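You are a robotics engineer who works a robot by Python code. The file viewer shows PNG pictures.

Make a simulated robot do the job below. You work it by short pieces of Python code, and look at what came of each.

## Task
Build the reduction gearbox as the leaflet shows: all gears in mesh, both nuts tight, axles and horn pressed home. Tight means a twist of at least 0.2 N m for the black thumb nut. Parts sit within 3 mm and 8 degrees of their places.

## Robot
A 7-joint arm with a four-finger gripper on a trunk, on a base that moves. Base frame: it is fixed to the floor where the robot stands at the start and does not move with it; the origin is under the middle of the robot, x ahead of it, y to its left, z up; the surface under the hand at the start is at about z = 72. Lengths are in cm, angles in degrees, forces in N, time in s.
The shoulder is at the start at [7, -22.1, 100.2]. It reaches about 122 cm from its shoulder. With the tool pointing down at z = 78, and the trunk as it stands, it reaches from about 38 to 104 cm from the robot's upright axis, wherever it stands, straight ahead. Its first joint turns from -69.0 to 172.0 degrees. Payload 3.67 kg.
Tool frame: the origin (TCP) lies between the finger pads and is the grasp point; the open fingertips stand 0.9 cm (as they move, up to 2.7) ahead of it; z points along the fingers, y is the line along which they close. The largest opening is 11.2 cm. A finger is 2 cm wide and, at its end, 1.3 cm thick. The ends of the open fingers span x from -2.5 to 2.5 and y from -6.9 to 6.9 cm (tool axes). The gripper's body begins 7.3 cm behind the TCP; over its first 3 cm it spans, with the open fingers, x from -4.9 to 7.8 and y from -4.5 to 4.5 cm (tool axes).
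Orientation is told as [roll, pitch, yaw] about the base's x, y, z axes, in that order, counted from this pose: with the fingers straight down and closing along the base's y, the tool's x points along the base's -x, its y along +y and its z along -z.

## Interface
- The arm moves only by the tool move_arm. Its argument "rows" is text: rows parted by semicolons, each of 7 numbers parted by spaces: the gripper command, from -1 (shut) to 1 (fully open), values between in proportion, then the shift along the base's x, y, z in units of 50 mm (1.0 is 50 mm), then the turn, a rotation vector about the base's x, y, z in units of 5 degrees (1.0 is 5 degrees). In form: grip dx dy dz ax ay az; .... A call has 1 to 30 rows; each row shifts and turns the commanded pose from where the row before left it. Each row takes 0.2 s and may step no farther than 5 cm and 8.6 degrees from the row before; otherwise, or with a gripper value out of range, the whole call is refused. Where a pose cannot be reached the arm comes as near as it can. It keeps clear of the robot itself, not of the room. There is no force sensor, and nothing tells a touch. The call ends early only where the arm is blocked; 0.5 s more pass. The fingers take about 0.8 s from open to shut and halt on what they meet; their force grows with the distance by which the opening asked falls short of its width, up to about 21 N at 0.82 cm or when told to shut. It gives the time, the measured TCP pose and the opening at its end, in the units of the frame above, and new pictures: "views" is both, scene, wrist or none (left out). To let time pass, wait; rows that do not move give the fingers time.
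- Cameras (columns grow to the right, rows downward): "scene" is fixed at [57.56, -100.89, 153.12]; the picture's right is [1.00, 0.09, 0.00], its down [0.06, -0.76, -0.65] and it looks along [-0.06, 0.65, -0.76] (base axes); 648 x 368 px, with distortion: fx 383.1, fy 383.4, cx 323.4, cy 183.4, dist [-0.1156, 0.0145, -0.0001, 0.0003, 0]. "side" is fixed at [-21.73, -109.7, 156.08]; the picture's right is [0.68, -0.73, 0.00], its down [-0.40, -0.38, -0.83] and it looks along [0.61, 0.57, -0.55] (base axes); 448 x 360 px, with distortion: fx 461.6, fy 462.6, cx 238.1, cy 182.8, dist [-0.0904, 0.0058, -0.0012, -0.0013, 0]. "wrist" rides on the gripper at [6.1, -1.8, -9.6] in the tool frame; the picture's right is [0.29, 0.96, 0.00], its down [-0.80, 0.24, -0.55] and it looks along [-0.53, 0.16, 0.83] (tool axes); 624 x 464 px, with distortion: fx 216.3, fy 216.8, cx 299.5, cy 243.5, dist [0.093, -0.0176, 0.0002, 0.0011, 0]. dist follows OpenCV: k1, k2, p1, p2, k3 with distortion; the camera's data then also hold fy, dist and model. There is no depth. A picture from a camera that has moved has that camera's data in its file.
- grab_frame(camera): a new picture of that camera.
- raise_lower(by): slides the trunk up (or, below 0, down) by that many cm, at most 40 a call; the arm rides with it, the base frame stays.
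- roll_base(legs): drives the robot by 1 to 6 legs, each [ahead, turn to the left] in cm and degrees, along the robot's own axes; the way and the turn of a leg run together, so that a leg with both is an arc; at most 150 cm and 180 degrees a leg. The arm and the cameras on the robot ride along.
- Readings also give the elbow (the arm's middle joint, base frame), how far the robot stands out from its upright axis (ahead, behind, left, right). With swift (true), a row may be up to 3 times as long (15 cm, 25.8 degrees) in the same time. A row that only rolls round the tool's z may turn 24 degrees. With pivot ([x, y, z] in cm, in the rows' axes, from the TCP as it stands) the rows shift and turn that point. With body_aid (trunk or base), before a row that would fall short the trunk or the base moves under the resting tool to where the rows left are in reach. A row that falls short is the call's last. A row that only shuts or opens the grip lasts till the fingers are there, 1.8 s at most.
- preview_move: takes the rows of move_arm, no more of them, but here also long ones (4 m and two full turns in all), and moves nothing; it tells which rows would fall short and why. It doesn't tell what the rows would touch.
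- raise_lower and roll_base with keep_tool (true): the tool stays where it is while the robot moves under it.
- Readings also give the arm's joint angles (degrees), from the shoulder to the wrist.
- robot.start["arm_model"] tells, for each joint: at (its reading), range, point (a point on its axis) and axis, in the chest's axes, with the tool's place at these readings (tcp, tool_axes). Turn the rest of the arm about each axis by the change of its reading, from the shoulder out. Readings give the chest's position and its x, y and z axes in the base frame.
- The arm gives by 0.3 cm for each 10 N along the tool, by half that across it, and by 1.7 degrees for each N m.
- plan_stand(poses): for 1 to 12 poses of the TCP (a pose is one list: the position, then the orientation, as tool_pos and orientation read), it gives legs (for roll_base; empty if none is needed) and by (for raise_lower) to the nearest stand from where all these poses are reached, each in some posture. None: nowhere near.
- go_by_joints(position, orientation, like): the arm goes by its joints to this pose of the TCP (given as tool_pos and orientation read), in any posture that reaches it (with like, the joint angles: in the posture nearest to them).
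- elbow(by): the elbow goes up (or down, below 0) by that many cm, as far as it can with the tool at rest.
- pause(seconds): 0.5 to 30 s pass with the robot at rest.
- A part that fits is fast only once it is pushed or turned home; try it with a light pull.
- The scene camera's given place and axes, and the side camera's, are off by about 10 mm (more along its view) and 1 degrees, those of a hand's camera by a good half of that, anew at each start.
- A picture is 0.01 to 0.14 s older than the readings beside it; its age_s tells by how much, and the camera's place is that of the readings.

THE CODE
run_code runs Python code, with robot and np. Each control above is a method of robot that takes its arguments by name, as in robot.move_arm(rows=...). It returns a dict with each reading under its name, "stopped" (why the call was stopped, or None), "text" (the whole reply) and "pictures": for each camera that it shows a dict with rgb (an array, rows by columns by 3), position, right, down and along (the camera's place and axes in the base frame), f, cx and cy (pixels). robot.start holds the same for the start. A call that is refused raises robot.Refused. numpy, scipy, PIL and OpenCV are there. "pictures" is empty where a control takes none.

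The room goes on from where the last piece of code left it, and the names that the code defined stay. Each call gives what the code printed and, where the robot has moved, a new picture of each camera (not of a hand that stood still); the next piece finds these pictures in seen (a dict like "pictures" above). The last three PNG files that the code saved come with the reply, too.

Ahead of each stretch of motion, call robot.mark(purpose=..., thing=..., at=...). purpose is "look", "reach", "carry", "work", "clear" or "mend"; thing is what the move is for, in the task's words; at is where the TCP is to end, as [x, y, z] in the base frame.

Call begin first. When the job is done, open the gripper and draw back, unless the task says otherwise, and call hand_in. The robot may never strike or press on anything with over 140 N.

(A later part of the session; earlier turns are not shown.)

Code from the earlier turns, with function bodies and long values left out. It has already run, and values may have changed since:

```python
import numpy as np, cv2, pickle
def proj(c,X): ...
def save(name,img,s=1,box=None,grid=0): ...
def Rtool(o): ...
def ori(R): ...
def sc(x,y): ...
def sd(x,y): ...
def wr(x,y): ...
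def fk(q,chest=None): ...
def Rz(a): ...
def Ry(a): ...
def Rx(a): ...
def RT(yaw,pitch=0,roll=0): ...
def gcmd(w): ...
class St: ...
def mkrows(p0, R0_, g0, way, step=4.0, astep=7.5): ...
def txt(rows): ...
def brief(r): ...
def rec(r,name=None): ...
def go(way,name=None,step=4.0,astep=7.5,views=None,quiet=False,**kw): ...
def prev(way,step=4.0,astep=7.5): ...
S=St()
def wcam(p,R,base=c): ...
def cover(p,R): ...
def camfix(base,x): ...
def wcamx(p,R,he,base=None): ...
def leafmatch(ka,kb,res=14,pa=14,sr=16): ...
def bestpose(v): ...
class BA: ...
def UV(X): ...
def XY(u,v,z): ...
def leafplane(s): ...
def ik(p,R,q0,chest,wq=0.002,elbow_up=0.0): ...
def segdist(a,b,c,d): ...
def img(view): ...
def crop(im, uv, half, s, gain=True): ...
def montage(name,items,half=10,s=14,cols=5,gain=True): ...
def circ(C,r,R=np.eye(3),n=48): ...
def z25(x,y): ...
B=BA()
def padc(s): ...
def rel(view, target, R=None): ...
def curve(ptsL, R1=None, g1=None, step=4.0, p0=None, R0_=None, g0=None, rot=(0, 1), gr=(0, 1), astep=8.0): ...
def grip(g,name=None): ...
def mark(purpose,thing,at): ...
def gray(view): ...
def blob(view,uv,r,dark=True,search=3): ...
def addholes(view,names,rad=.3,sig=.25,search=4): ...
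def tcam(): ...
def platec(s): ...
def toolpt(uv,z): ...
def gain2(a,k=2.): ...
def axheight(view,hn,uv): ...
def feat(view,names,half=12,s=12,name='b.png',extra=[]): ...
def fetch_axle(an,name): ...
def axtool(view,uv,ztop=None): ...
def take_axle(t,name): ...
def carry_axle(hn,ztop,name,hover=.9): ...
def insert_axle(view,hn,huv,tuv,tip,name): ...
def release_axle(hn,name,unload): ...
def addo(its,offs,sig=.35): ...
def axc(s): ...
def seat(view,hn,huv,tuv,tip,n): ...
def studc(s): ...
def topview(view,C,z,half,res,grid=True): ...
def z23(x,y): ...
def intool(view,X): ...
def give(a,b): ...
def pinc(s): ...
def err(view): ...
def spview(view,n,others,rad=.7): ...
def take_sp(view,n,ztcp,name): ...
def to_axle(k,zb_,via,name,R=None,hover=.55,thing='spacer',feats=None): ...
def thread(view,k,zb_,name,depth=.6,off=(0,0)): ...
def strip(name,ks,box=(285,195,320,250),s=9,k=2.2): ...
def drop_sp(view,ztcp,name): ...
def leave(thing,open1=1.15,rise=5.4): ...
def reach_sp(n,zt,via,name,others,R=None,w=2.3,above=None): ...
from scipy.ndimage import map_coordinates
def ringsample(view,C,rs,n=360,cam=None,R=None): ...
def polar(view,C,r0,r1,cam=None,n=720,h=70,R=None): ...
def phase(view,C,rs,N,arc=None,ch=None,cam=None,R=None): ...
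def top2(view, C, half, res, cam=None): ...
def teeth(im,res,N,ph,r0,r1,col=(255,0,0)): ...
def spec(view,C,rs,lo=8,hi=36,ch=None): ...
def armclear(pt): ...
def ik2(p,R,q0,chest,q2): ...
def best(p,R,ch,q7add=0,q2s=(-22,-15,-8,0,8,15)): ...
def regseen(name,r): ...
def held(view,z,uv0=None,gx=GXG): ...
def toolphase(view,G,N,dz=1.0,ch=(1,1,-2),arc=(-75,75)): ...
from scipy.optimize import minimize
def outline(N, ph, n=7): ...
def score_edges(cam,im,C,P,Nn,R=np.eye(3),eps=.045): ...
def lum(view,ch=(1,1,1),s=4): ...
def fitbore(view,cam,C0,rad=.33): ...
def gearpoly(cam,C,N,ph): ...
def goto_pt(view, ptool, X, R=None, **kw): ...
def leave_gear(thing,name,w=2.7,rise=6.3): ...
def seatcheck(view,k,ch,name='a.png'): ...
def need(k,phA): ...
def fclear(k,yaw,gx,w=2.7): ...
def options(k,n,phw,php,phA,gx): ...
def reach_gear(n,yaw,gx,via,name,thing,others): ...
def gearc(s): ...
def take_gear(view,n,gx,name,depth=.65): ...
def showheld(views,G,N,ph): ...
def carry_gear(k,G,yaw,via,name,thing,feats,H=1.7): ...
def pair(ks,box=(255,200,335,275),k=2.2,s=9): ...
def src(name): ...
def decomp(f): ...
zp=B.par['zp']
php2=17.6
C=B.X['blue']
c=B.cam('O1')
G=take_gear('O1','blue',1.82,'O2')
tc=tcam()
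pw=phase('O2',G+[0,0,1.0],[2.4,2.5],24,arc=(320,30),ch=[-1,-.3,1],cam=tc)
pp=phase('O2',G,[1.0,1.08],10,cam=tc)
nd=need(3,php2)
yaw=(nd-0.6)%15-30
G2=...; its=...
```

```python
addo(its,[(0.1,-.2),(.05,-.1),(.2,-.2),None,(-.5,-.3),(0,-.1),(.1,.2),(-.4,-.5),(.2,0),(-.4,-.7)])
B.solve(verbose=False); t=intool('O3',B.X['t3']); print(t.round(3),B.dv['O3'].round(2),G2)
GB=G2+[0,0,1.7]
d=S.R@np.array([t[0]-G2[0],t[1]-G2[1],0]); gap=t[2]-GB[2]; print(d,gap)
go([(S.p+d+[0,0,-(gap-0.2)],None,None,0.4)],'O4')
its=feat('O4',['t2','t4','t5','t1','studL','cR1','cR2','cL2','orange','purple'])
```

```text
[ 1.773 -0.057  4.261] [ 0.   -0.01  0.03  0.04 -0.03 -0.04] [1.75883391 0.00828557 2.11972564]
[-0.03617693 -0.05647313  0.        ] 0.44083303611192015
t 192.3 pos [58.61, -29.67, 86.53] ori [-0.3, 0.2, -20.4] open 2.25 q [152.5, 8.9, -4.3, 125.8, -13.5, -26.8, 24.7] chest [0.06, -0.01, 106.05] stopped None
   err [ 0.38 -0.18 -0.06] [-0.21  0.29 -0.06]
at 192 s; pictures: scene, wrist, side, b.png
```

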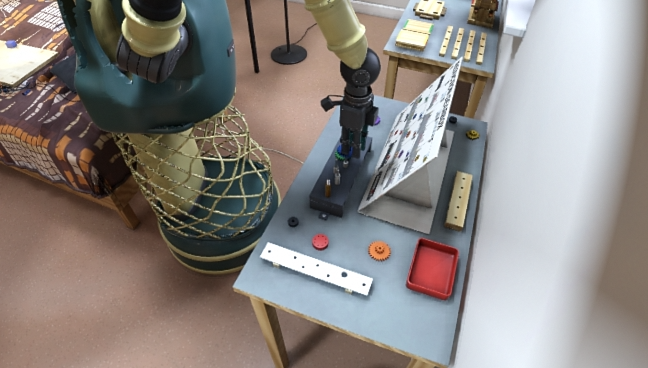

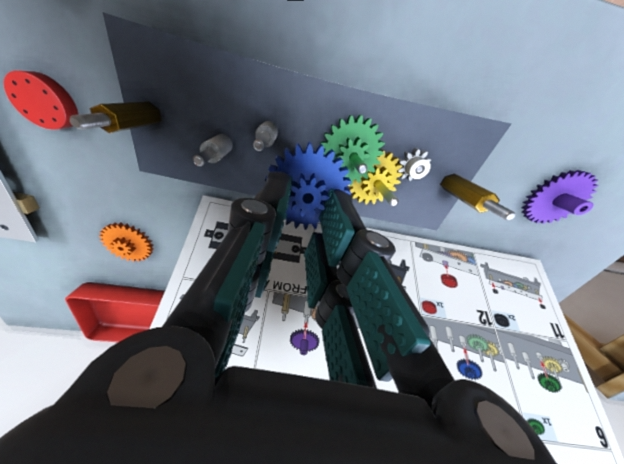

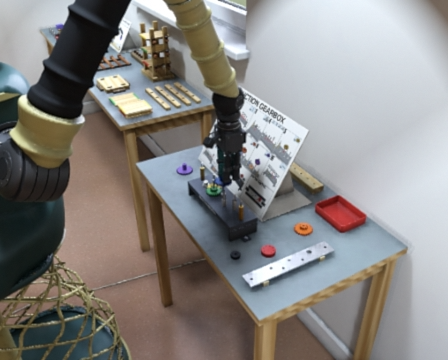

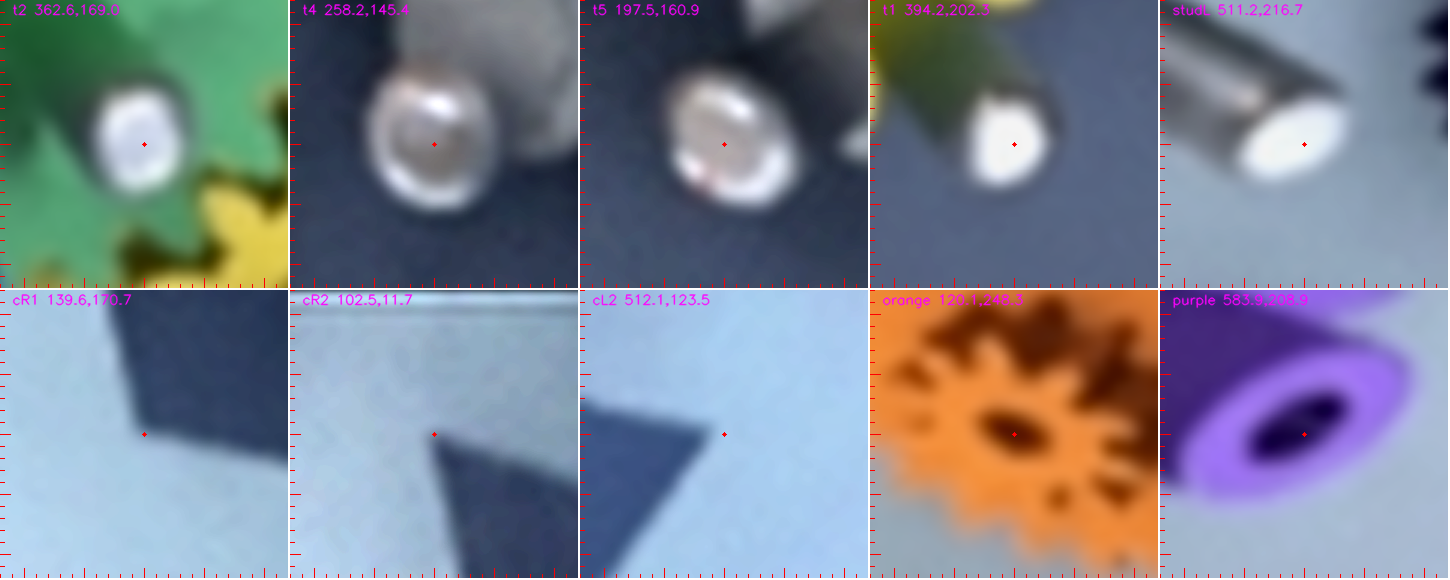

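```python
addo(its,[(-.4,-.2),(-.3,-.2),(0,-.3),(-.4,-.2),(-.9,-.3),(-.5,-.2),(-.5,-.1),(-.8,-.4),(0,-.1),(-.55,-.6)])
B.solve(verbose=False); t=intool('O4',B.X['t3']); print(t.round(3),B.dv['O4'].round(2),G2)
d=S.R@np.array([t[0]-G2[0],t[1]-G2[1],0]); gap=t[2]-GB[2]; print(d,gap)
if np.linalg.norm(d)<0.06:
    go([(S.p+d+[0,0,-0.1],None,None,0.2),(S.p+d+[0,0,-(gap+0.45)],None,None,0.2)],'O5'); print(give('O5','O4'))
```

```text
[1.823 0.006 4.04 ] [ 0.    0.02  0.03  0.04 -0.04 -0.02] [1.75883391 0.00828557 2.11972564]
[-0.06098168  0.0206718   0.        ] 0.21999677506026405
at 192 s; pictures: none, as the robot has not moved
```

```python
go([(S.p+d,None,None,0.2),(S.p+d+[0,0,-(gap+0.35)],None,None,0.15)],'O5'); print(give('O5','O4'))
its=feat('O5',['t2','t4','t5','t1','studL','cR1','cR2','cL2','orange','purple'])
```

```text
t 193.6 pos [58.54, -29.67, 85.89] ori [-0.3, 0.2, -20.4] open 2.25 q [152.0, 8.9, -4.3, 126.0, -13.5, -26.0, 24.7] chest [0.04, -0.01, 106.05] stopped None
   err [ 0.37 -0.2  -0.13] [-0.21  0.29 -0.06]
[-0.03  0.03 -0.  ]
at 194 s; pictures: scene, wrist, side, b.png
```

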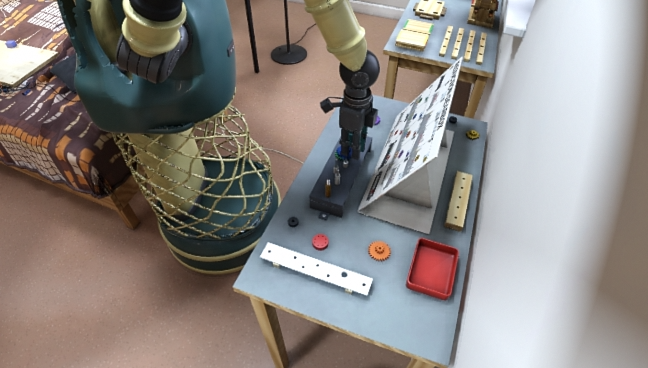

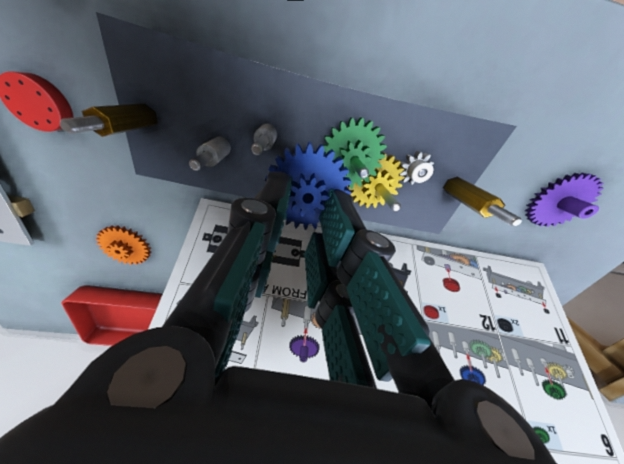

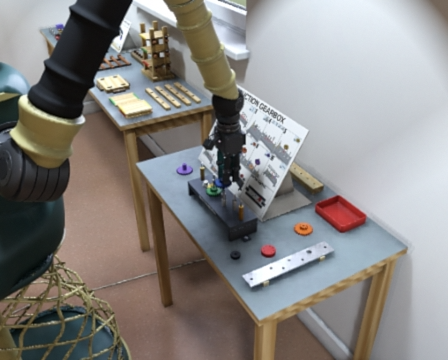

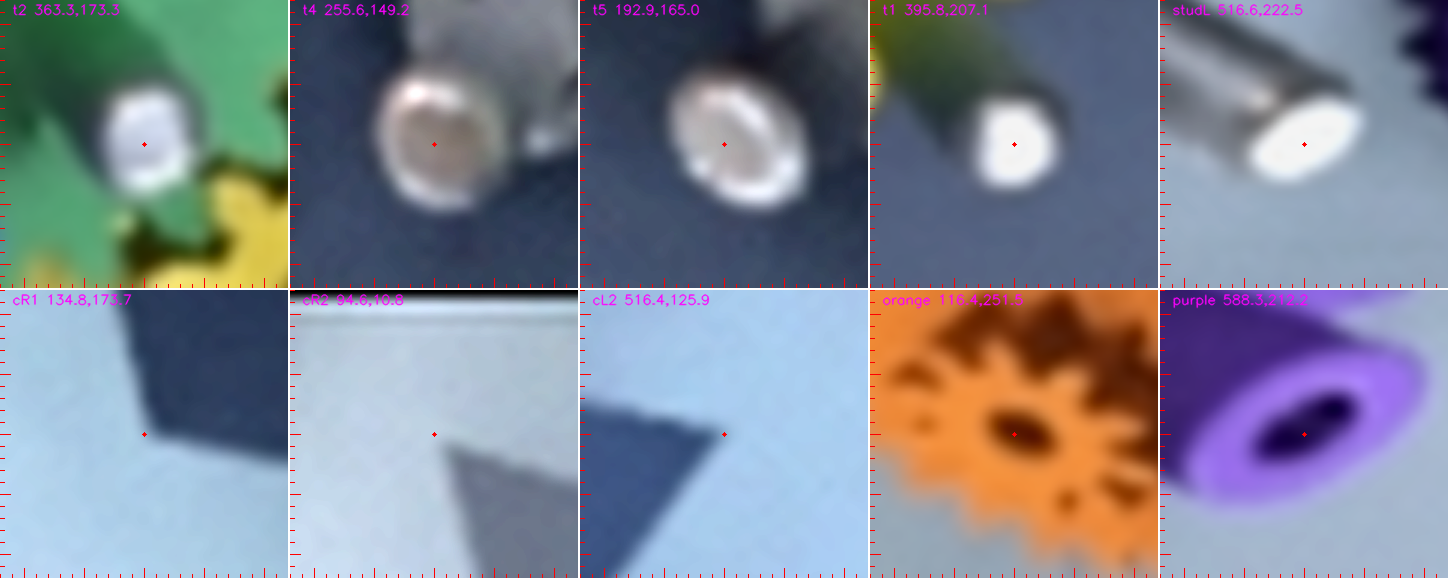

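```python
addo(its,[(.35,-.1),(.4,-.1),(.5,-.2),(.25,-.1),(.1,-.4),(.6,0),(.7,.6),(-.1,-.2),(.6,0),(.1,-.5)])
B.solve(verbose=False); print(intool('O5',B.X['t3']).round(3))
def mesh_down(k,view,name):
    # from the threaded state: down to just above the last pinion, 4 mm into mesh, then (if free) to the seat
    p,R=B.pose(view); zs=zp+0.82*(k-1)+GB[2]
    go([(S.p+[0,0,zs+1.1-p[2]],None,None,0.8),(S.p+[0,0,zs+0.5-p[2]],None,None,0.2)],name+'a',quiet=True)
    g=give(name+'a',view); print('give',g, intool(name+'a',B.X['t%d'%k]).round(2))
    if g[2]<0.16:
        p,R=B.pose(name+'a')
        go([(S.p+[0,0,-0.42],None,None,0.22)],name); print('give',give(name,view),'bottom',round(B.pose(name)[0][2]-GB[2]-zp,2),'seat',0.82*(k-1))
        strip('a.png',[view,name+'a',name],box=(265,135,365,235),s=4.5)
mesh_down(3,'O5','O6')
```

```text
[1.725 0.007 3.496]
give [-0.01  0.01 -0.06] [ 1.72 -0.01  0.6 ]
t 195.8 pos [58.46, -29.78, 82.75] ori [0.0, 0.2, -20.6] open 2.25 q [148.5, 8.7, -4.5, 126.1, -13.6, -22.4, 24.8] chest [0.06, 0.0, 106.05] stopped None
   err [ 0.29 -0.31 -0.01] [ 0.07  0.19 -0.26]
give [-0.07 -0.06  0.03] bottom 1.75 seat 1.64
at 196 s; pictures: scene, wrist, side, a.png
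```

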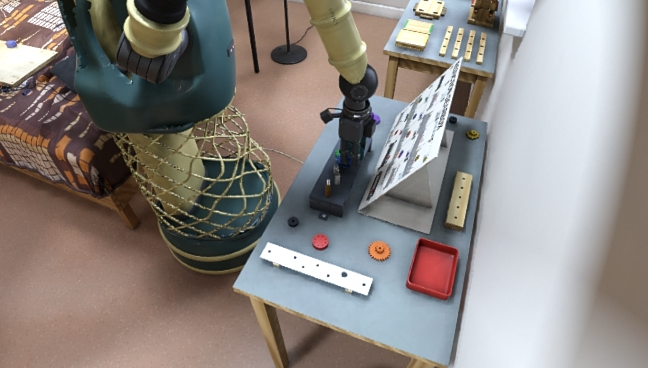

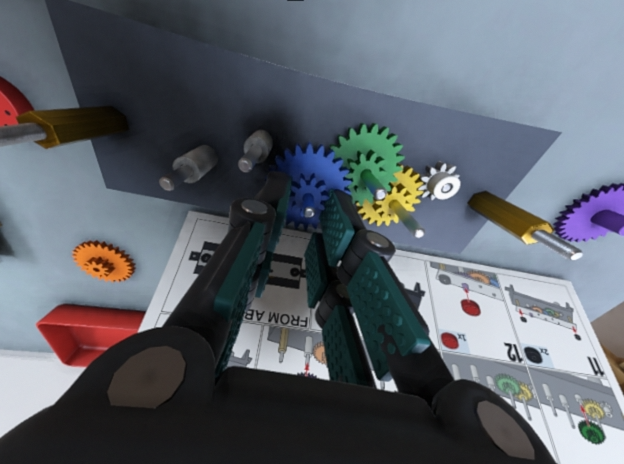

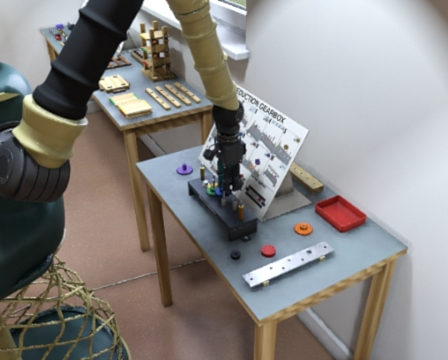

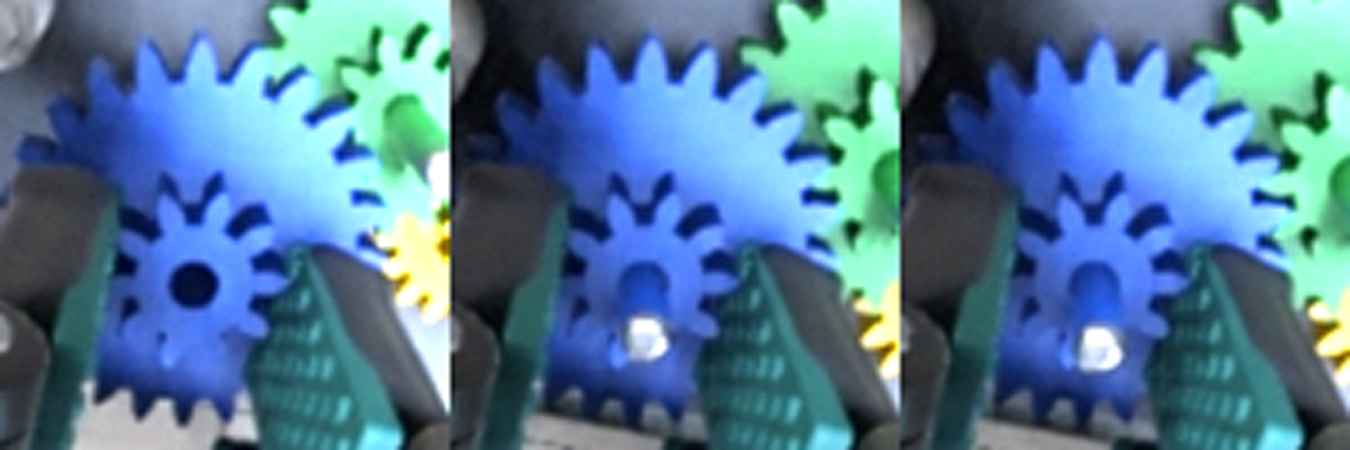

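```python
leave_gear('blue gear','O7',rise=5.6)
its=feat('O7',['t1','t2','t3','t4','t5','studL','cR1','cR2','cL2','orange'])
```

```text
t 198.1 pos [58.27, -29.55, 88.55] ori [0.1, 0.1, -20.6] open 3.16 q [154.9, 9.3, -3.9, 126.1, -14.0, -28.8, 25.4] chest [0.08, 0.01, 106.11] stopped None
   err [ 0.1  -0.08  0.19] [ 0.13  0.06 -0.26]
at 198 s; pictures: scene, wrist, side, b.png
```

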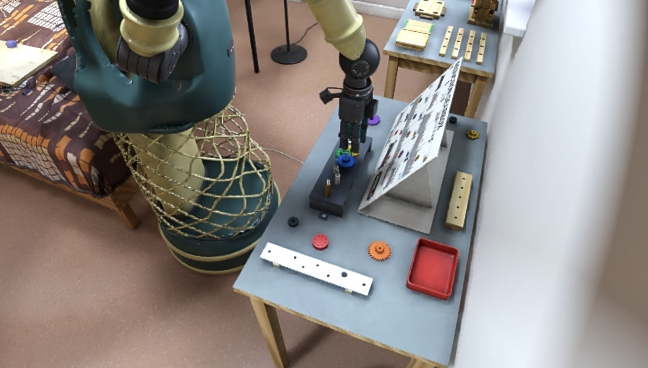

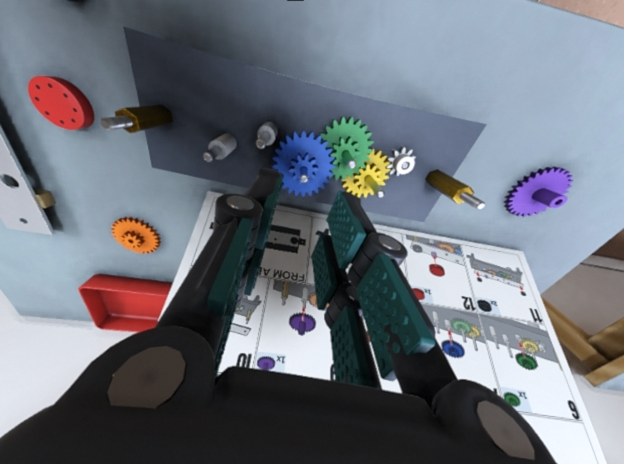

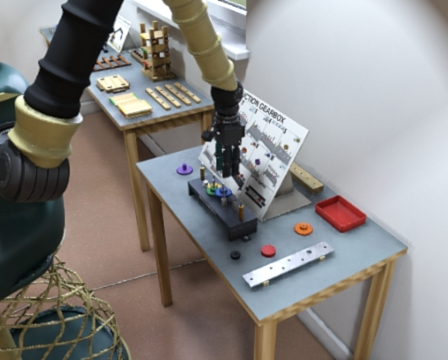

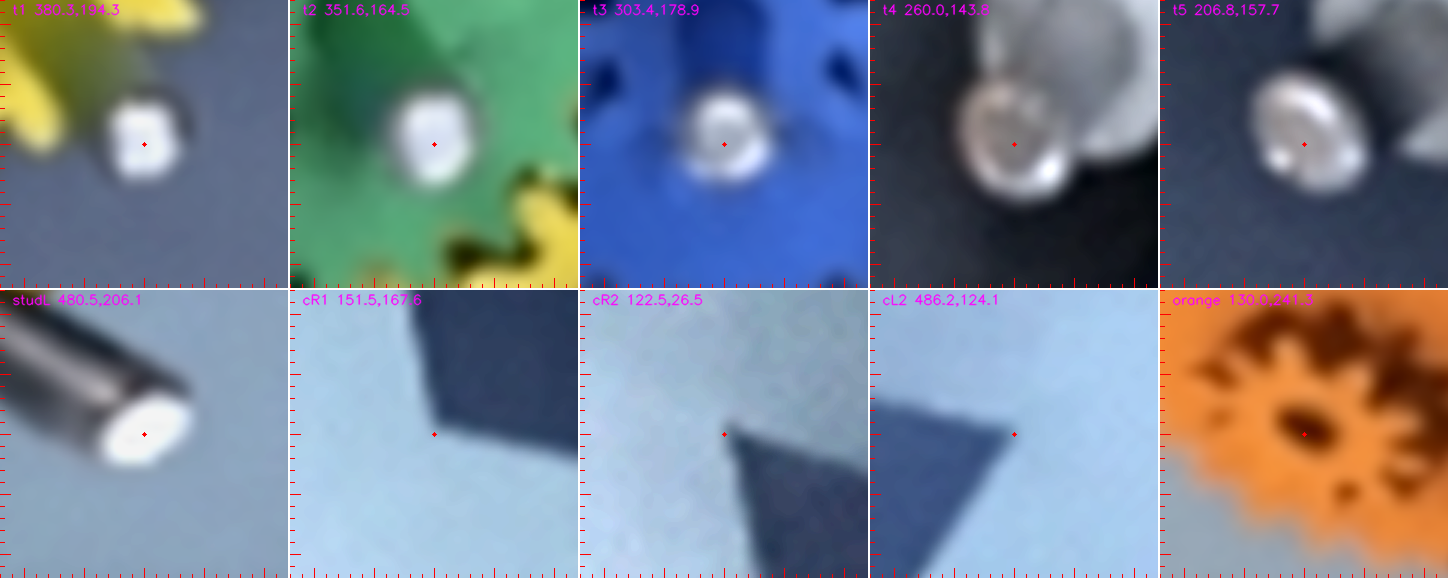

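```python
addo(its,[(0,-.3),(0,-.4),(0,-.4),(0.1,-.4),(.2,-.5),(.1,-.35),(.1,-.5),(.2,-.6),(0,-.4),(.2,-.4)])
B.solve(verbose=False); print(B.dv['O7'].round(2))
phw3,php3=seatcheck('O7',3,[-1,-.3,1])
C=B.X['orange']
for v in ['O7','O5','O6','N9']:
    print(v,np.round(phase(v,C,[1.0,1.08],10),2), np.round(phase(v,C-[0,0,1.0],[2.6,2.7],26,ch=[1,0,-1]),2))
options(4,'orange',5.1,18.5,php3,-1.82)
options(4,'orange',5.1,18.5,php3,1.82)
```

```text
[ 0.02 -0.    0.02 -0.02 -0.02  0.02]
wheel [11.52 11.35] pinion [16.94 33.25] pinion from wheel 17.52
O7 [18.74 32.51] [5.46 6.14]
O5 [19.04 34.27] [5.56 7.25]
O6 [21.59 11.73] [4.99 7.32]
N9 [18.4  31.12] [5.49 4.15]
need 11.32 [(0.74, 18.5, 10.9), (0.74, -53.5, 8.1), (0.73, 54.5, 5.3), (0.73, 18.5, -16.8), (0.72, -17.5, 16.4), (0.72, -17.5, -11.3), (0.71, -17.5, 2.6), (0.7, 54.5, 19.2)]
need 11.32 [(0.31, 18.5, -16.8), (0.26, -53.5, -19.6), (0.17, 54.5, -22.4), (0.14, -17.5, -11.3), (0.07, -17.5, -25.1), (0.05, 54.5, -8.5), (-0.05, -53.5, -5.7), (-0.15, 18.5, -3.0)]
at 198 s; pictures: a.png
```

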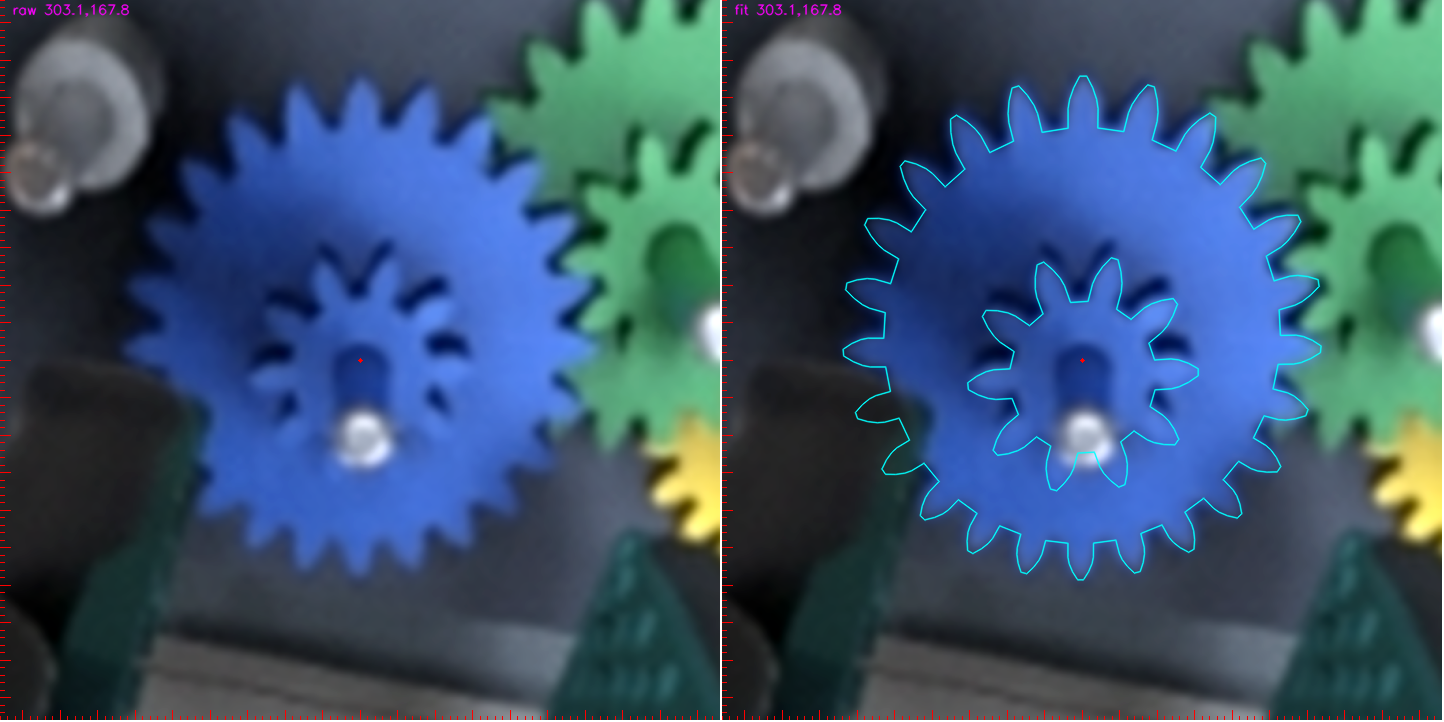

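```python
php3=17.3
decomp(armclear); decomp(ik2); decomp(best)
its=reach_gear('orange',-17.3,-1.82,[XY(67,-24,88.3),XY(74,-31,84.5)],'P1','orange gear',['plate_end','plate_big','horn','cR1'])
```

```text
## armclear (pt) 
 np .linspace 0 45 91 call3 =>s, pt; 3 [] pt 5 [] - =>d, d; np .linalg .norm d call1 /= =>d, pt; 5 [] s None None bslice None btuple [] d * + =>A; np .interp s blist (0, 3, 6, 8, 9, 14, 16, 45) list_extend blist (4.2, 4.0, 4.4, 4.4, 4.2, 5.1, 5.1, 6.0) list_extend call3 =>rad; np .vstack LT0 np .linspace 0 1 120 call3 None None bslice None btuple [] LT1 LT0 - * + LT0 np .linspace 0 1 60 call3 None None bslice None btuple [] LB0 LT0 - * + blist call1 =>E; np .linalg .norm A None None bslice None btuple [] E None [] - 2 ('axis',) call2 .min 1 call1 rad - .min call0 return_value
## ik2 (p, R, q0, chest, q2) 
 R chest p q0 q2 btuple <code object f at 0x7fef873520b0, file " make_function set_function_attributeclosure =>f; least_squares f np .clip q0 lo 0.1 + hi 0.1 - call3 lo hi btuple ('bounds',) call3 =>s; fk s .x chest call2 unpack_sequence =>t, Rt; =>pt, s; .x np .linalg .norm t p - call1 pt btuple return_value
## best (p, R, ch, q7add=0, q2s=(-22, -15, -8, 0, 8, 15)) 
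 blist =>out; q2s get_iter for_iterto L4 =>q2; q0 .copy call0 =>qq; np .clip -68 q7add + -170 170 call3 qq 6 =>; ik2 p, R qq, ch q2 call5 unpack_sequence =>q, e; =>pt, out; .append e 0.05 compare_opbool(<) pop_jump_if_falseto L2 round armclear pt call1 1 call2 jump_forwardto L3 -99 round q 1 [] call1 round q 3 [] call1 round q 5 [] call1 btuple call1 jump_backwardto L1 end_for out return_value
t 200.5 pos [64.9, -51.3, 76.36] ori [-0.2, 0.3, -17.5] open 3.16 q [140.1, 26.8, -13.5, 107.3, -23.2, -29.0, 10.1] chest [0.1, -0.01, 106.11] stopped None
   err [ 0.18 -0.11 -0.34] [-0.1   0.35 -0.2 ]
at 201 s; pictures: scene, wrist, side, b.png
```

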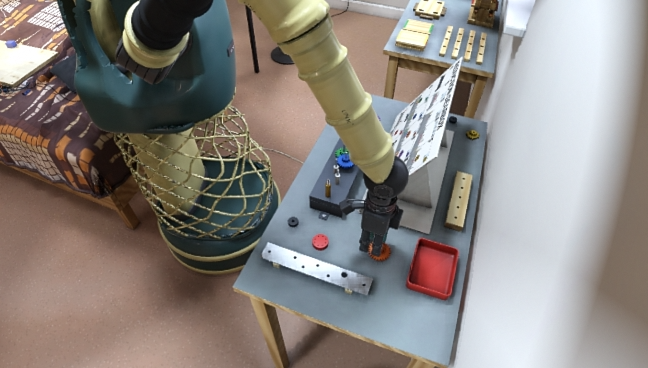

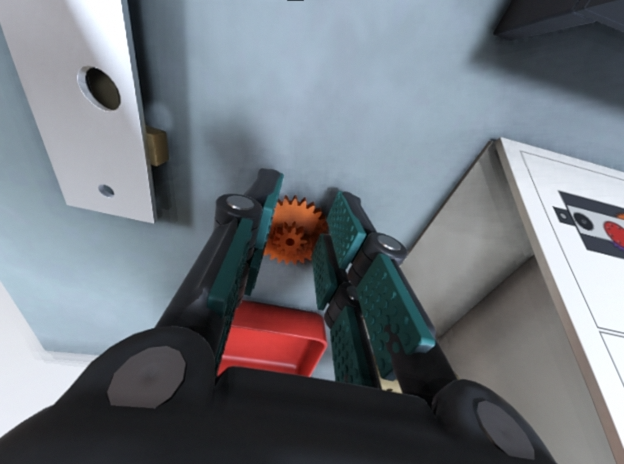

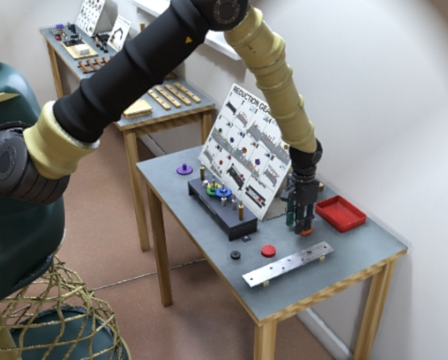

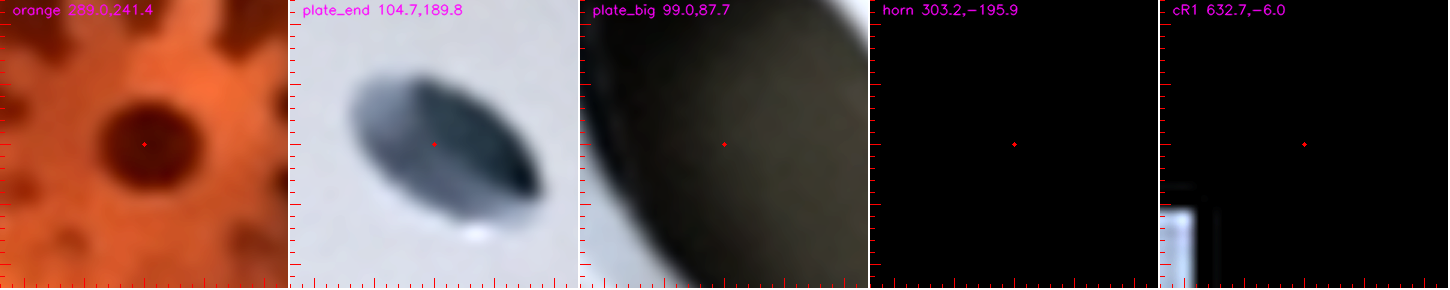

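```python
addo(its[:2],[(0.55,0.2),(1.0,0.6)]); B.add('plate_end','O1',(484.5-2.0,65.8+2.2),0.7)
B.solve(verbose=False); print(B.X['orange'].round(2),B.X['plate_end'].round(2),B.dv['P1'].round(2))
C=B.X['orange']
print(np.round(phase('P1',C,[1.0,1.08],10),2), np.round(phase('P1',C-[0,0,1.0],[2.6,2.7],26,ch=[1,0,-1]),2))
G=take_gear('P1','orange',-1.82,'P2')
tc=tcam()
pw=phase('P2',G+[0,0,1.0],[2.6,2.7],26,arc=(335,30),ch=[1,0,-1],cam=tc); pp=phase('P2',G,[1.0,1.08],10,cam=tc); print(pw,pp)
showheld(['P2a','P2'],G,26,pw[0])
```

```text
[ 66.74 -51.92  73.56] [ 63.14 -61.93  73.74] [-0.01 -0.03 -0.   -0.    0.   -0.01]
[18.64 14.55] [5.3  8.25]
in tool [-1.9  -0.08  2.93]
t 201.5 pos [65.14, -51.36, 75.55] ori [-0.1, 0.3, -17.5] open 3.0 q [139.1, 27.0, -13.2, 106.9, -23.1, -28.5, 10.1] chest [0.11, -0.03, 106.11] stopped None
   err [ 0.36 -0.08 -0.23] [-0.01  0.32 -0.2 ]
t 202.7 pos [65.02, -51.46, 75.73] ori [-0.1, 0.3, -17.5] open 2.24 q [139.2, 27.0, -13.3, 106.9, -23.1, -28.5, 10.0] chest [0.1, -0.01, 106.11] stopped None
held [-1.699 -0.005  2.115] 0.287 0.71
(np.float64(4.745616665716613), np.float64(12.776244223530412)) (np.float64(35.18325084201588), np.float64(8.121086368504997))
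at 203 s; pictures: scene, wrist, side, a.png
```

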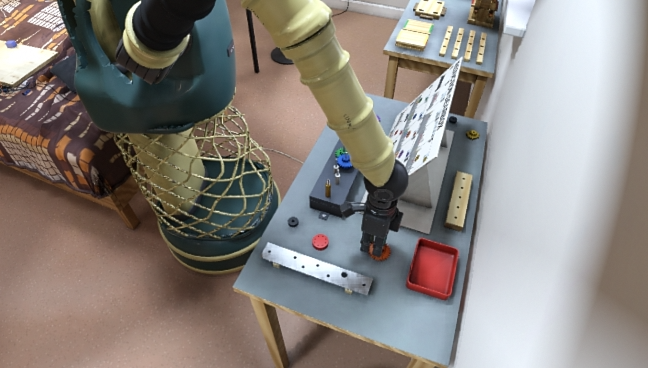

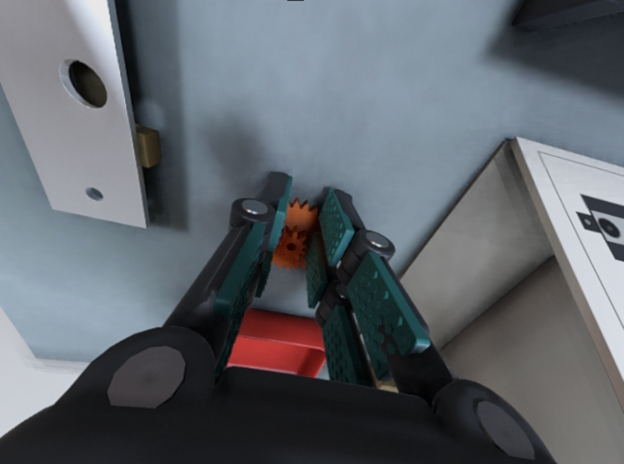

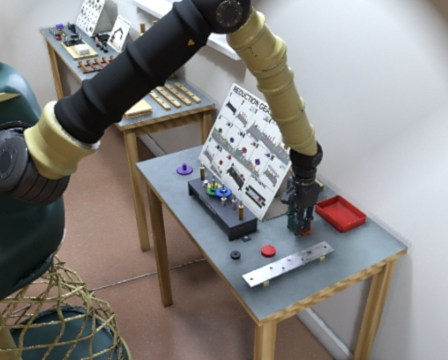

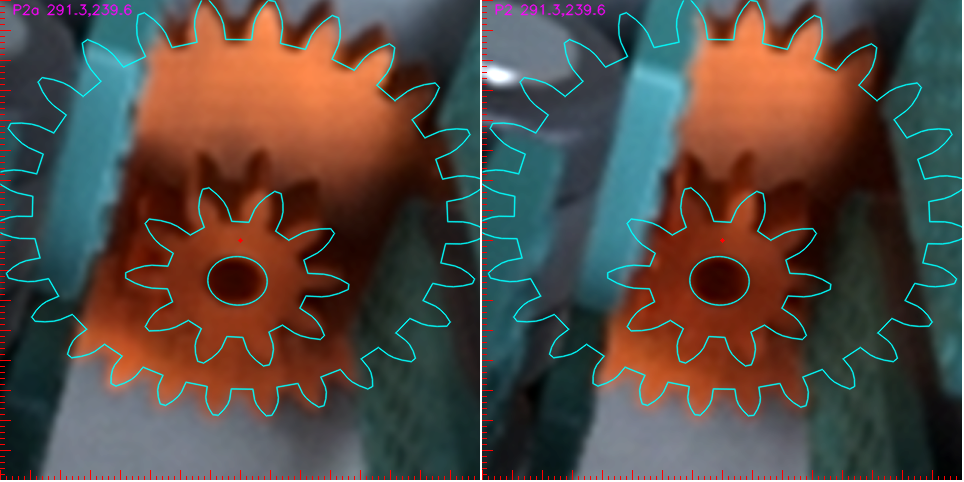

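```python
nd=need(4,php3); P_=360/26; yaw=(nd-180+4.75)%P_-P_; print(nd,yaw)
its,G2=carry_gear(4,G,yaw,[XY(74.5,-31.5,82),XY(66,-27,88.8),XY(60.5,-19.5,88.9)],'P3','orange gear',['t1','t2','t5','studR','studL','cR1','cR2','cL2','purple','horn'])
```

```text
11.418085327891177 -11.524222364416524
t 205.5 pos [53.07, -31.1, 86.92] ori [0.0, 0.4, -11.9] open 2.24 q [156.8, 11.5, -6.6, 132.7, -19.6, -24.5, 19.2] chest [0.08, 0.03, 106.06] stopped None
   err [0.51 0.03 0.1 ] [ 0.08  0.39 -0.38]
held [-1.683e+00 -2.000e-03  2.115e+00] 0.277 0.93
at 206 s; pictures: scene, wrist, side, b.png
```

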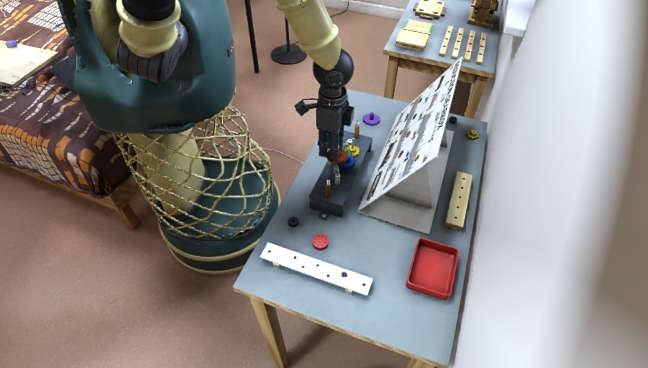

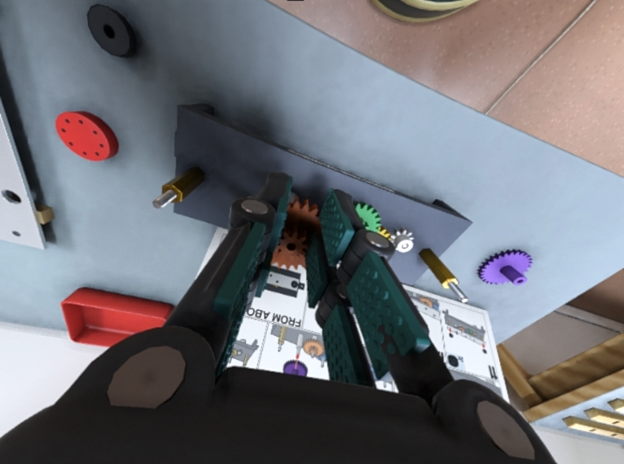

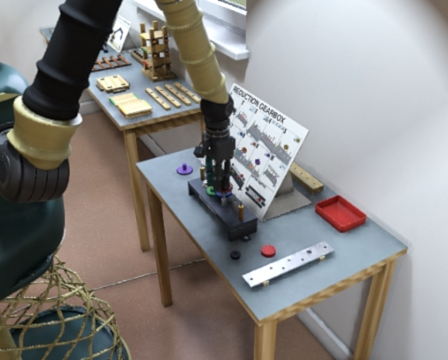

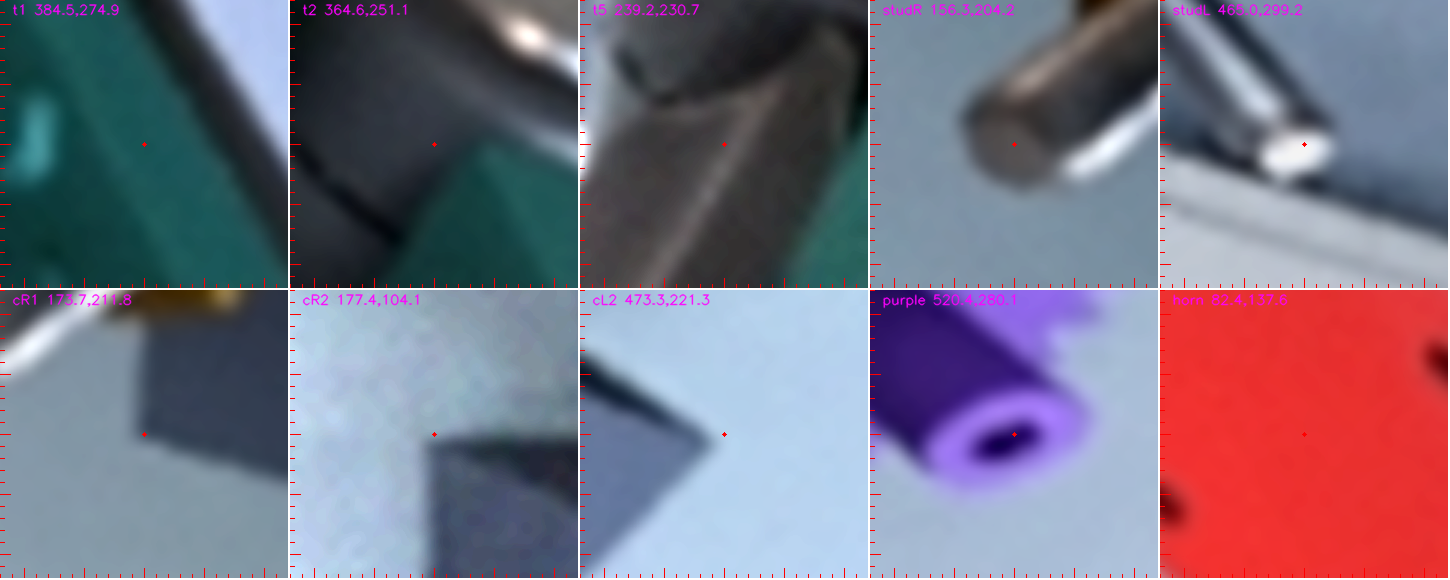

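```python
addo(its,[None,None,None,(-.1,.3),(-.7,.9),(-.7,.2),(-.8,.5),(-.7,.7),(-.6,.7),None])
def fithole(view,C0,rad,cam=None,sign=1,dr=.04,free_r=True,arc=None):
    cam=B.cam(view) if cam is None else cam
    from scipy.ndimage import spline_filter
    g=lum(view); co=spline_filter(g); a=np.linspace(0,2*np.pi,64,endpoint=False) if arc is None else np.radians(np.linspace(arc[0],arc[1],48)); E=np.c_[np.cos(a),np.sin(a)]; n=len(a)
    def f(x):
        r=x[2] if free_r else rad
        C=np.array([x[0],x[1],C0[2]]); pa=proj(cam,C+np.c_[E*(r-dr),np.zeros(n)]); pb=proj(cam,C+np.c_[E*(r+dr),np.zeros(n)])
        d=map_coordinates(co,[pb[:,1],pb[:,0]],order=3,prefilter=False)-map_coordinates(co,[pa[:,1],pa[:,0]],order=3,prefilter=False)
        return -np.tanh((np.abs(d) if sign==0 else sign*d)/.6).mean()
    bs=min((minimize(f,[C0[0]+i,C0[1]+j,rad],method='Nelder-Mead',options=dict(xatol=1e-3,fatol=1e-5,initial_simplex=np.array([C0[0]+i,C0[1]+j,rad])+np.vstack([np.zeros(3),np.eye(3)*.03]))) for i in(-.08,0,.08) for j in(-.08,0,.08)),key=lambda s:s.fun)
    C=np.array([bs.x[0],bs.x[1],C0[2]]); return C,round(bs.x[2],3),round(-bs.fun,2)
items=[]
for v in ['O1','O2a','O2','P1','P2a','P2']:
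    for n,r in [('plate_end',.35),('plate_big',.8)]:
        c=B.cam(v); uv=proj(c,B.X[n])[0]
        if 20<uv[0]<600 and 20<uv[1]<440:
            C,rr,sc=fithole(v,B.X[n],r); print(v,n,C.round(2),rr,sc); items.append((n,v,proj(c,C)[0],[proj(c,circ(C,rr))]))
montage('a.png',items,half=26,s=5.5)
```

```text
O1 plate_end [ 63.16 -62.06  73.74] 0.268 0.83
O2a plate_end [ 63.14 -62.    73.74] 0.353 0.8
O2 plate_end [ 63.13 -61.98  73.74] 0.354 0.8
P1 plate_end [ 63.14 -61.93  73.74] 0.338 0.59
P1 plate_big [ 58.65 -59.7   73.68] 0.651 0.85
P2a plate_end [ 63.11 -61.9   73.74] 0.346 0.61
P2a plate_big [ 58.61 -59.66  73.68] 0.646 0.8
P2 plate_end [ 63.12 -62.02  73.74] 0.343 0.59
P2 plate_big [ 58.61 -59.77  73.68] 0.644 0.8
at 206 s; pictures: a.png
```

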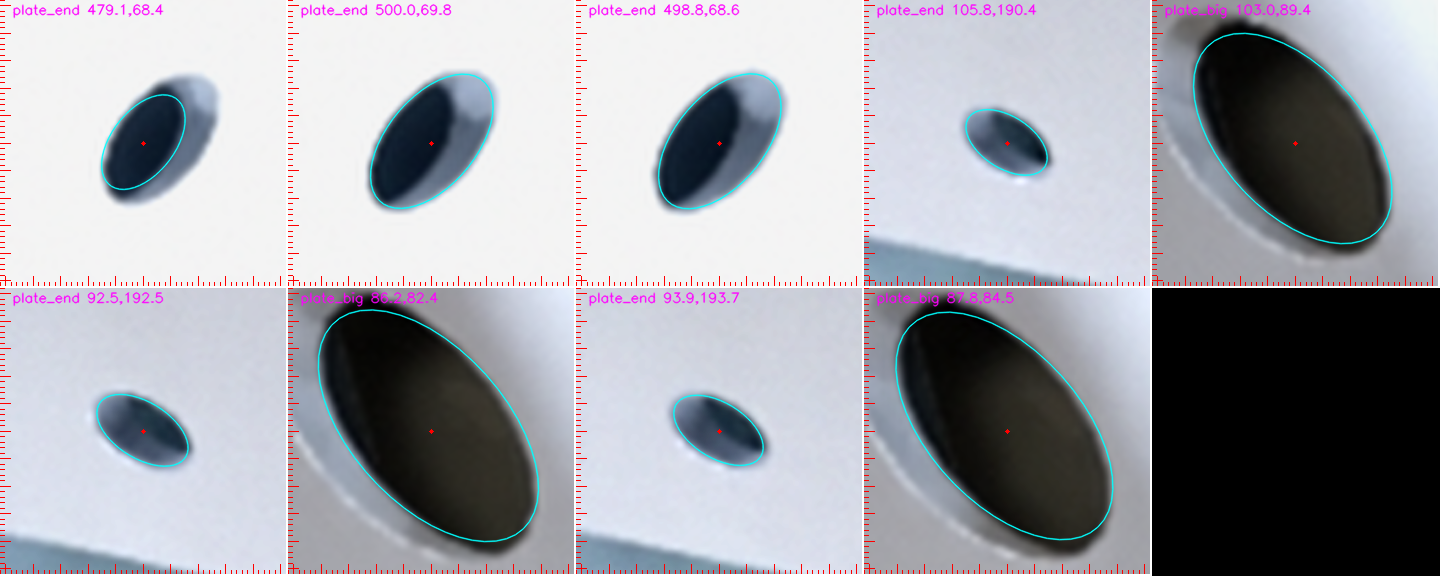

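```python
for it in items:
    if it[1]=='O1': continue
    B.add(it[0] if it[0]=='plate_end' else 'pbdark',it[1],it[2],0.3)
B.X['pbdark']=np.array([58.62,-59.7,73.6])
C,rr,sc=fitbore('P2a',B.cam('P2a'),B.X['orange']); B.add('orange','P2a',proj(B.cam('P2a'),C)[0],0.3); print(C,rr,sc)
B.solve(verbose=False)
print([ (v,round(B.pose(v)[0][2]-B.X['orange'][2],3)) for v in['P2a','P2']], B.X['orange'].round(2))
zt=np.mean([intool(v,B.X['orange'])[2] for v in['P2a','P2']]); print(zt)
G2,rr,sc=fitbore('P3',tcam(),np.array([-1.7,0,zt])); GB=G2+[0,0,1.7]
t=intool('P3',B.X['t4']); print(G2.round(3),t.round(3),B.dv['P3'].round(2))
```

```text
[ 66.72348963 -51.88485188  73.56360921] 0.286 0.78
[('P2a', np.float64(2.09)), ('P2', np.float64(2.11))] [ 66.74 -51.92  73.56]
2.094702297553055
[-1.666 -0.005  2.095] [-1.671 -0.243  4.382] [-0.04  0.03 -0.02 -0.    0.02  0.08]
at 206 s; pictures: none, as the robot has not moved
```

```python
d=S.R@np.array([t[0]-G2[0],t[1]-G2[1],0]); gap=t[2]-GB[2]; print(d,gap)
go([(S.p+d+[0,0,-(gap-0.22)],None,None,0.3)],'P4')
its=feat('P4',['studR','studL','cR1','cR2','cL2','purple','nut1','pinT'])
```

```text
[-0.04275862 -0.23399495  0.        ] 0.5872464332762419
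t 206.4 pos [52.8, -31.53, 86.36] ori [0.0, 0.5, -11.9] open 2.24 q [156.5, 11.7, -6.9, 132.7, -19.8, -24.0, 19.0] chest [0.09, -0.0, 106.06] stopped None
   err [ 0.28 -0.16 -0.09] [ 0.1   0.49 -0.38]
at 206 s; pictures: scene, wrist, side, b.png
```

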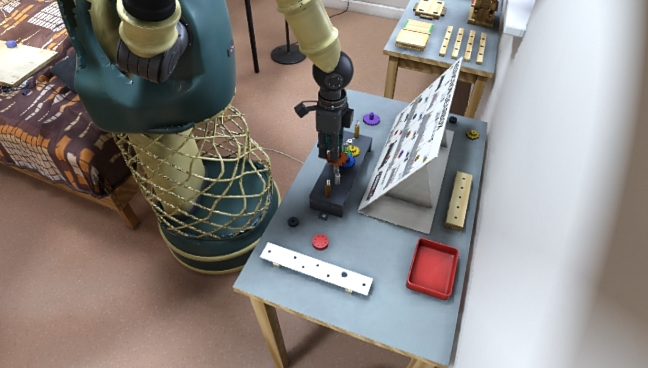

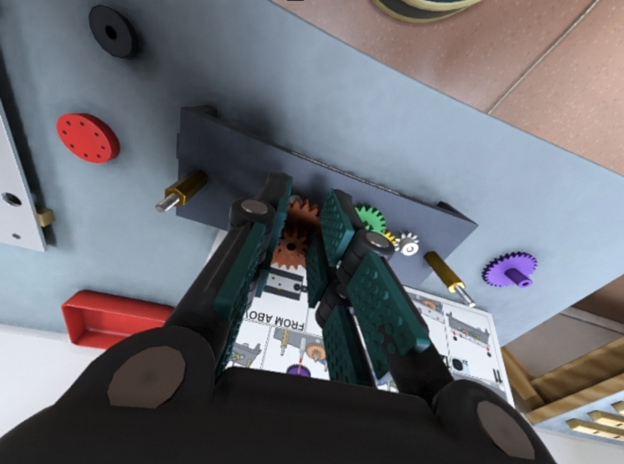

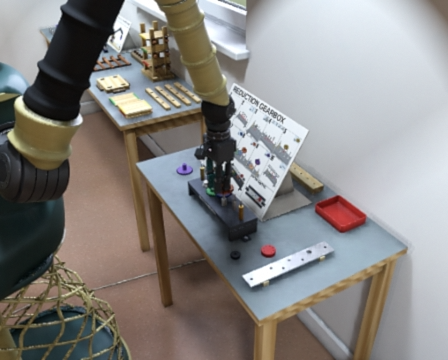

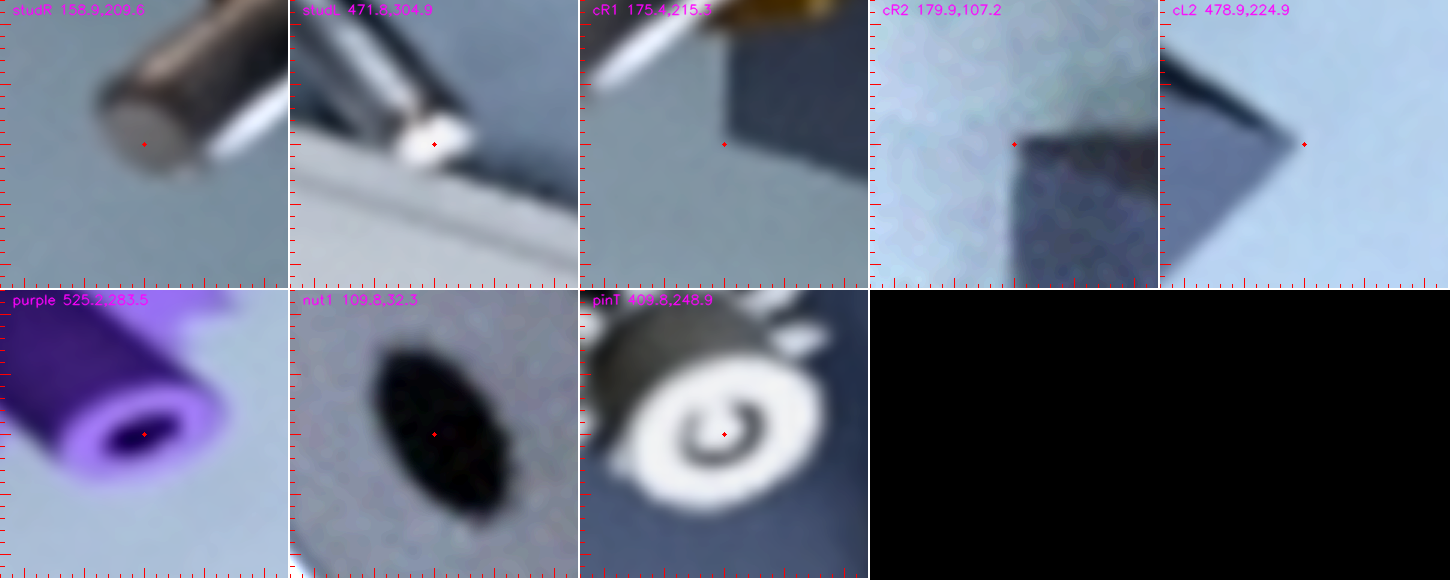

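```python
addo(its,[(0.0,-.6),(0,-.3),(.1,-.4),(.1,-.6),(-.3,-.1),(-.15,0),(.6,0),(.1,-.2)])
B.solve(verbose=False); t=intool('P4',B.X['t4']); print(t.round(3),B.dv['P4'].round(2),G2)
d=S.R@np.array([t[0]-G2[0],t[1]-G2[1],0]); gap=t[2]-GB[2]; print(d,gap)
if np.linalg.norm(d)<0.12:
    go([(S.p+d*.85,None,None,0.2),(S.p+d*.85+[0,0,-(gap+0.33)],None,None,0.15)],'P5'); print(give('P5','P4'))
    its=feat('P5',['studR','studL','cR1','cR2','cL2','purple','nut1','pinT'])
```

```text
[-1.665  0.117  3.999] [ 0.02 -0.    0.02 -0.01  0.02  0.04] [-1.66577615 -0.00549255  2.0947023 ]
[0.0238989  0.12000651 0.        ] 0.20443741163705242
at 206 s; pictures: none, as the robot has not moved
```

```python
go([(S.p+d*.9+[0,0,-0.05],None,None,0.2)],'P5'); print(give('P5','P4'))
its=feat('P5',['studR','studL','cR1','cR2','cL2','purple','nut1','pinT'])
def auto(view,ref,names,half=7):
    # track landmarks from a near view by template matching (sub-pixel)
    ga=gray(ref).astype(np.float32); gb=gray(view).astype(np.float32); ca=B.cam(ref); cb=B.cam(view); out={}
    for n in names:
        o=[x for x in B.obs if x[0]==n and x[1]==ref]
        if not o: continue
        ua=o[0][2]; ub=ua+proj(cb,B.X[n])[0]-proj(ca,B.X[n])[0]
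        Y,X=np.mgrid[-half:half+1,-half:half+1]; W=np.exp(-(X*X+Y*Y)/(2*(half*.6)**2))
        A=map_coordinates(ga,[Y+ua[1],X+ua[0]],order=3); A=A-(A*W).sum()/W.sum(); A/=np.sqrt((A*A*W).sum())
        from scipy.ndimage import spline_filter
        co=spline_filter(gb)
        def f(x):
            P=map_coordinates(co,[Y+x[1],X+x[0]],order=3,prefilter=False); P=P-(P*W).sum()/W.sum(); return -(P*A*W).sum()/np.sqrt((P*P*W).sum())
        s=minimize(f,ub,method='Nelder-Mead',options=dict(xatol=.01,fatol=1e-6,initial_simplex=ub+np.array([[0,0],[.7,0],[0,.7]])))
        out[n]=((s.x-proj(cb,B.X[n])[0]).round(2).tolist(),round(-s.fun,3))
        if -s.fun>.9: B.add(n,view,s.x,0.3)
    print(out); B.solve(verbose=False)
LM=['studR','studL','cR1','cR2','cL2','purple','nut1','pinT','t1','t2','t3','t4','t5']
auto('P5','P4',LM); t=intool('P5',B.X['t4']); print(t.round(3),G2)
```

```text
t 206.7 pos [52.97, -31.46, 86.42] ori [0.0, 0.5, -11.9] open 2.24 q [156.4, 11.6, -6.8, 132.7, -19.7, -24.0, 19.0] chest [0.1, 0.01, 106.06] stopped None
   err [ 0.43 -0.2   0.02] [ 0.1   0.49 -0.38]
[ 0.04 -0.04  0.  ]
{'studR': ([0.46, 1.13], np.float64(0.98)), 'studL': ([-0.23, 0.61], np.float64(0.98)), 'cR1': ([0.36, 0.57], np.float64(0.998)), 'cR2': ([0.42, 1.14], np.float64(0.992)), 'cL2': ([-0.48, 0.83], np.float64(0.999)), 'purple': ([-0.27, 0.55], np.float64(0.998)), 'nut1': ([0.89, 1.42], np.float64(0.995)), 'pinT': ([0.08, 0.64], np.float64(0.992))}
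[-1.676  0.06   3.946] [-1.66577615 -0.00549255  2.0947023 ]
at 207 s; pictures: scene, wrist, side, b.png
```

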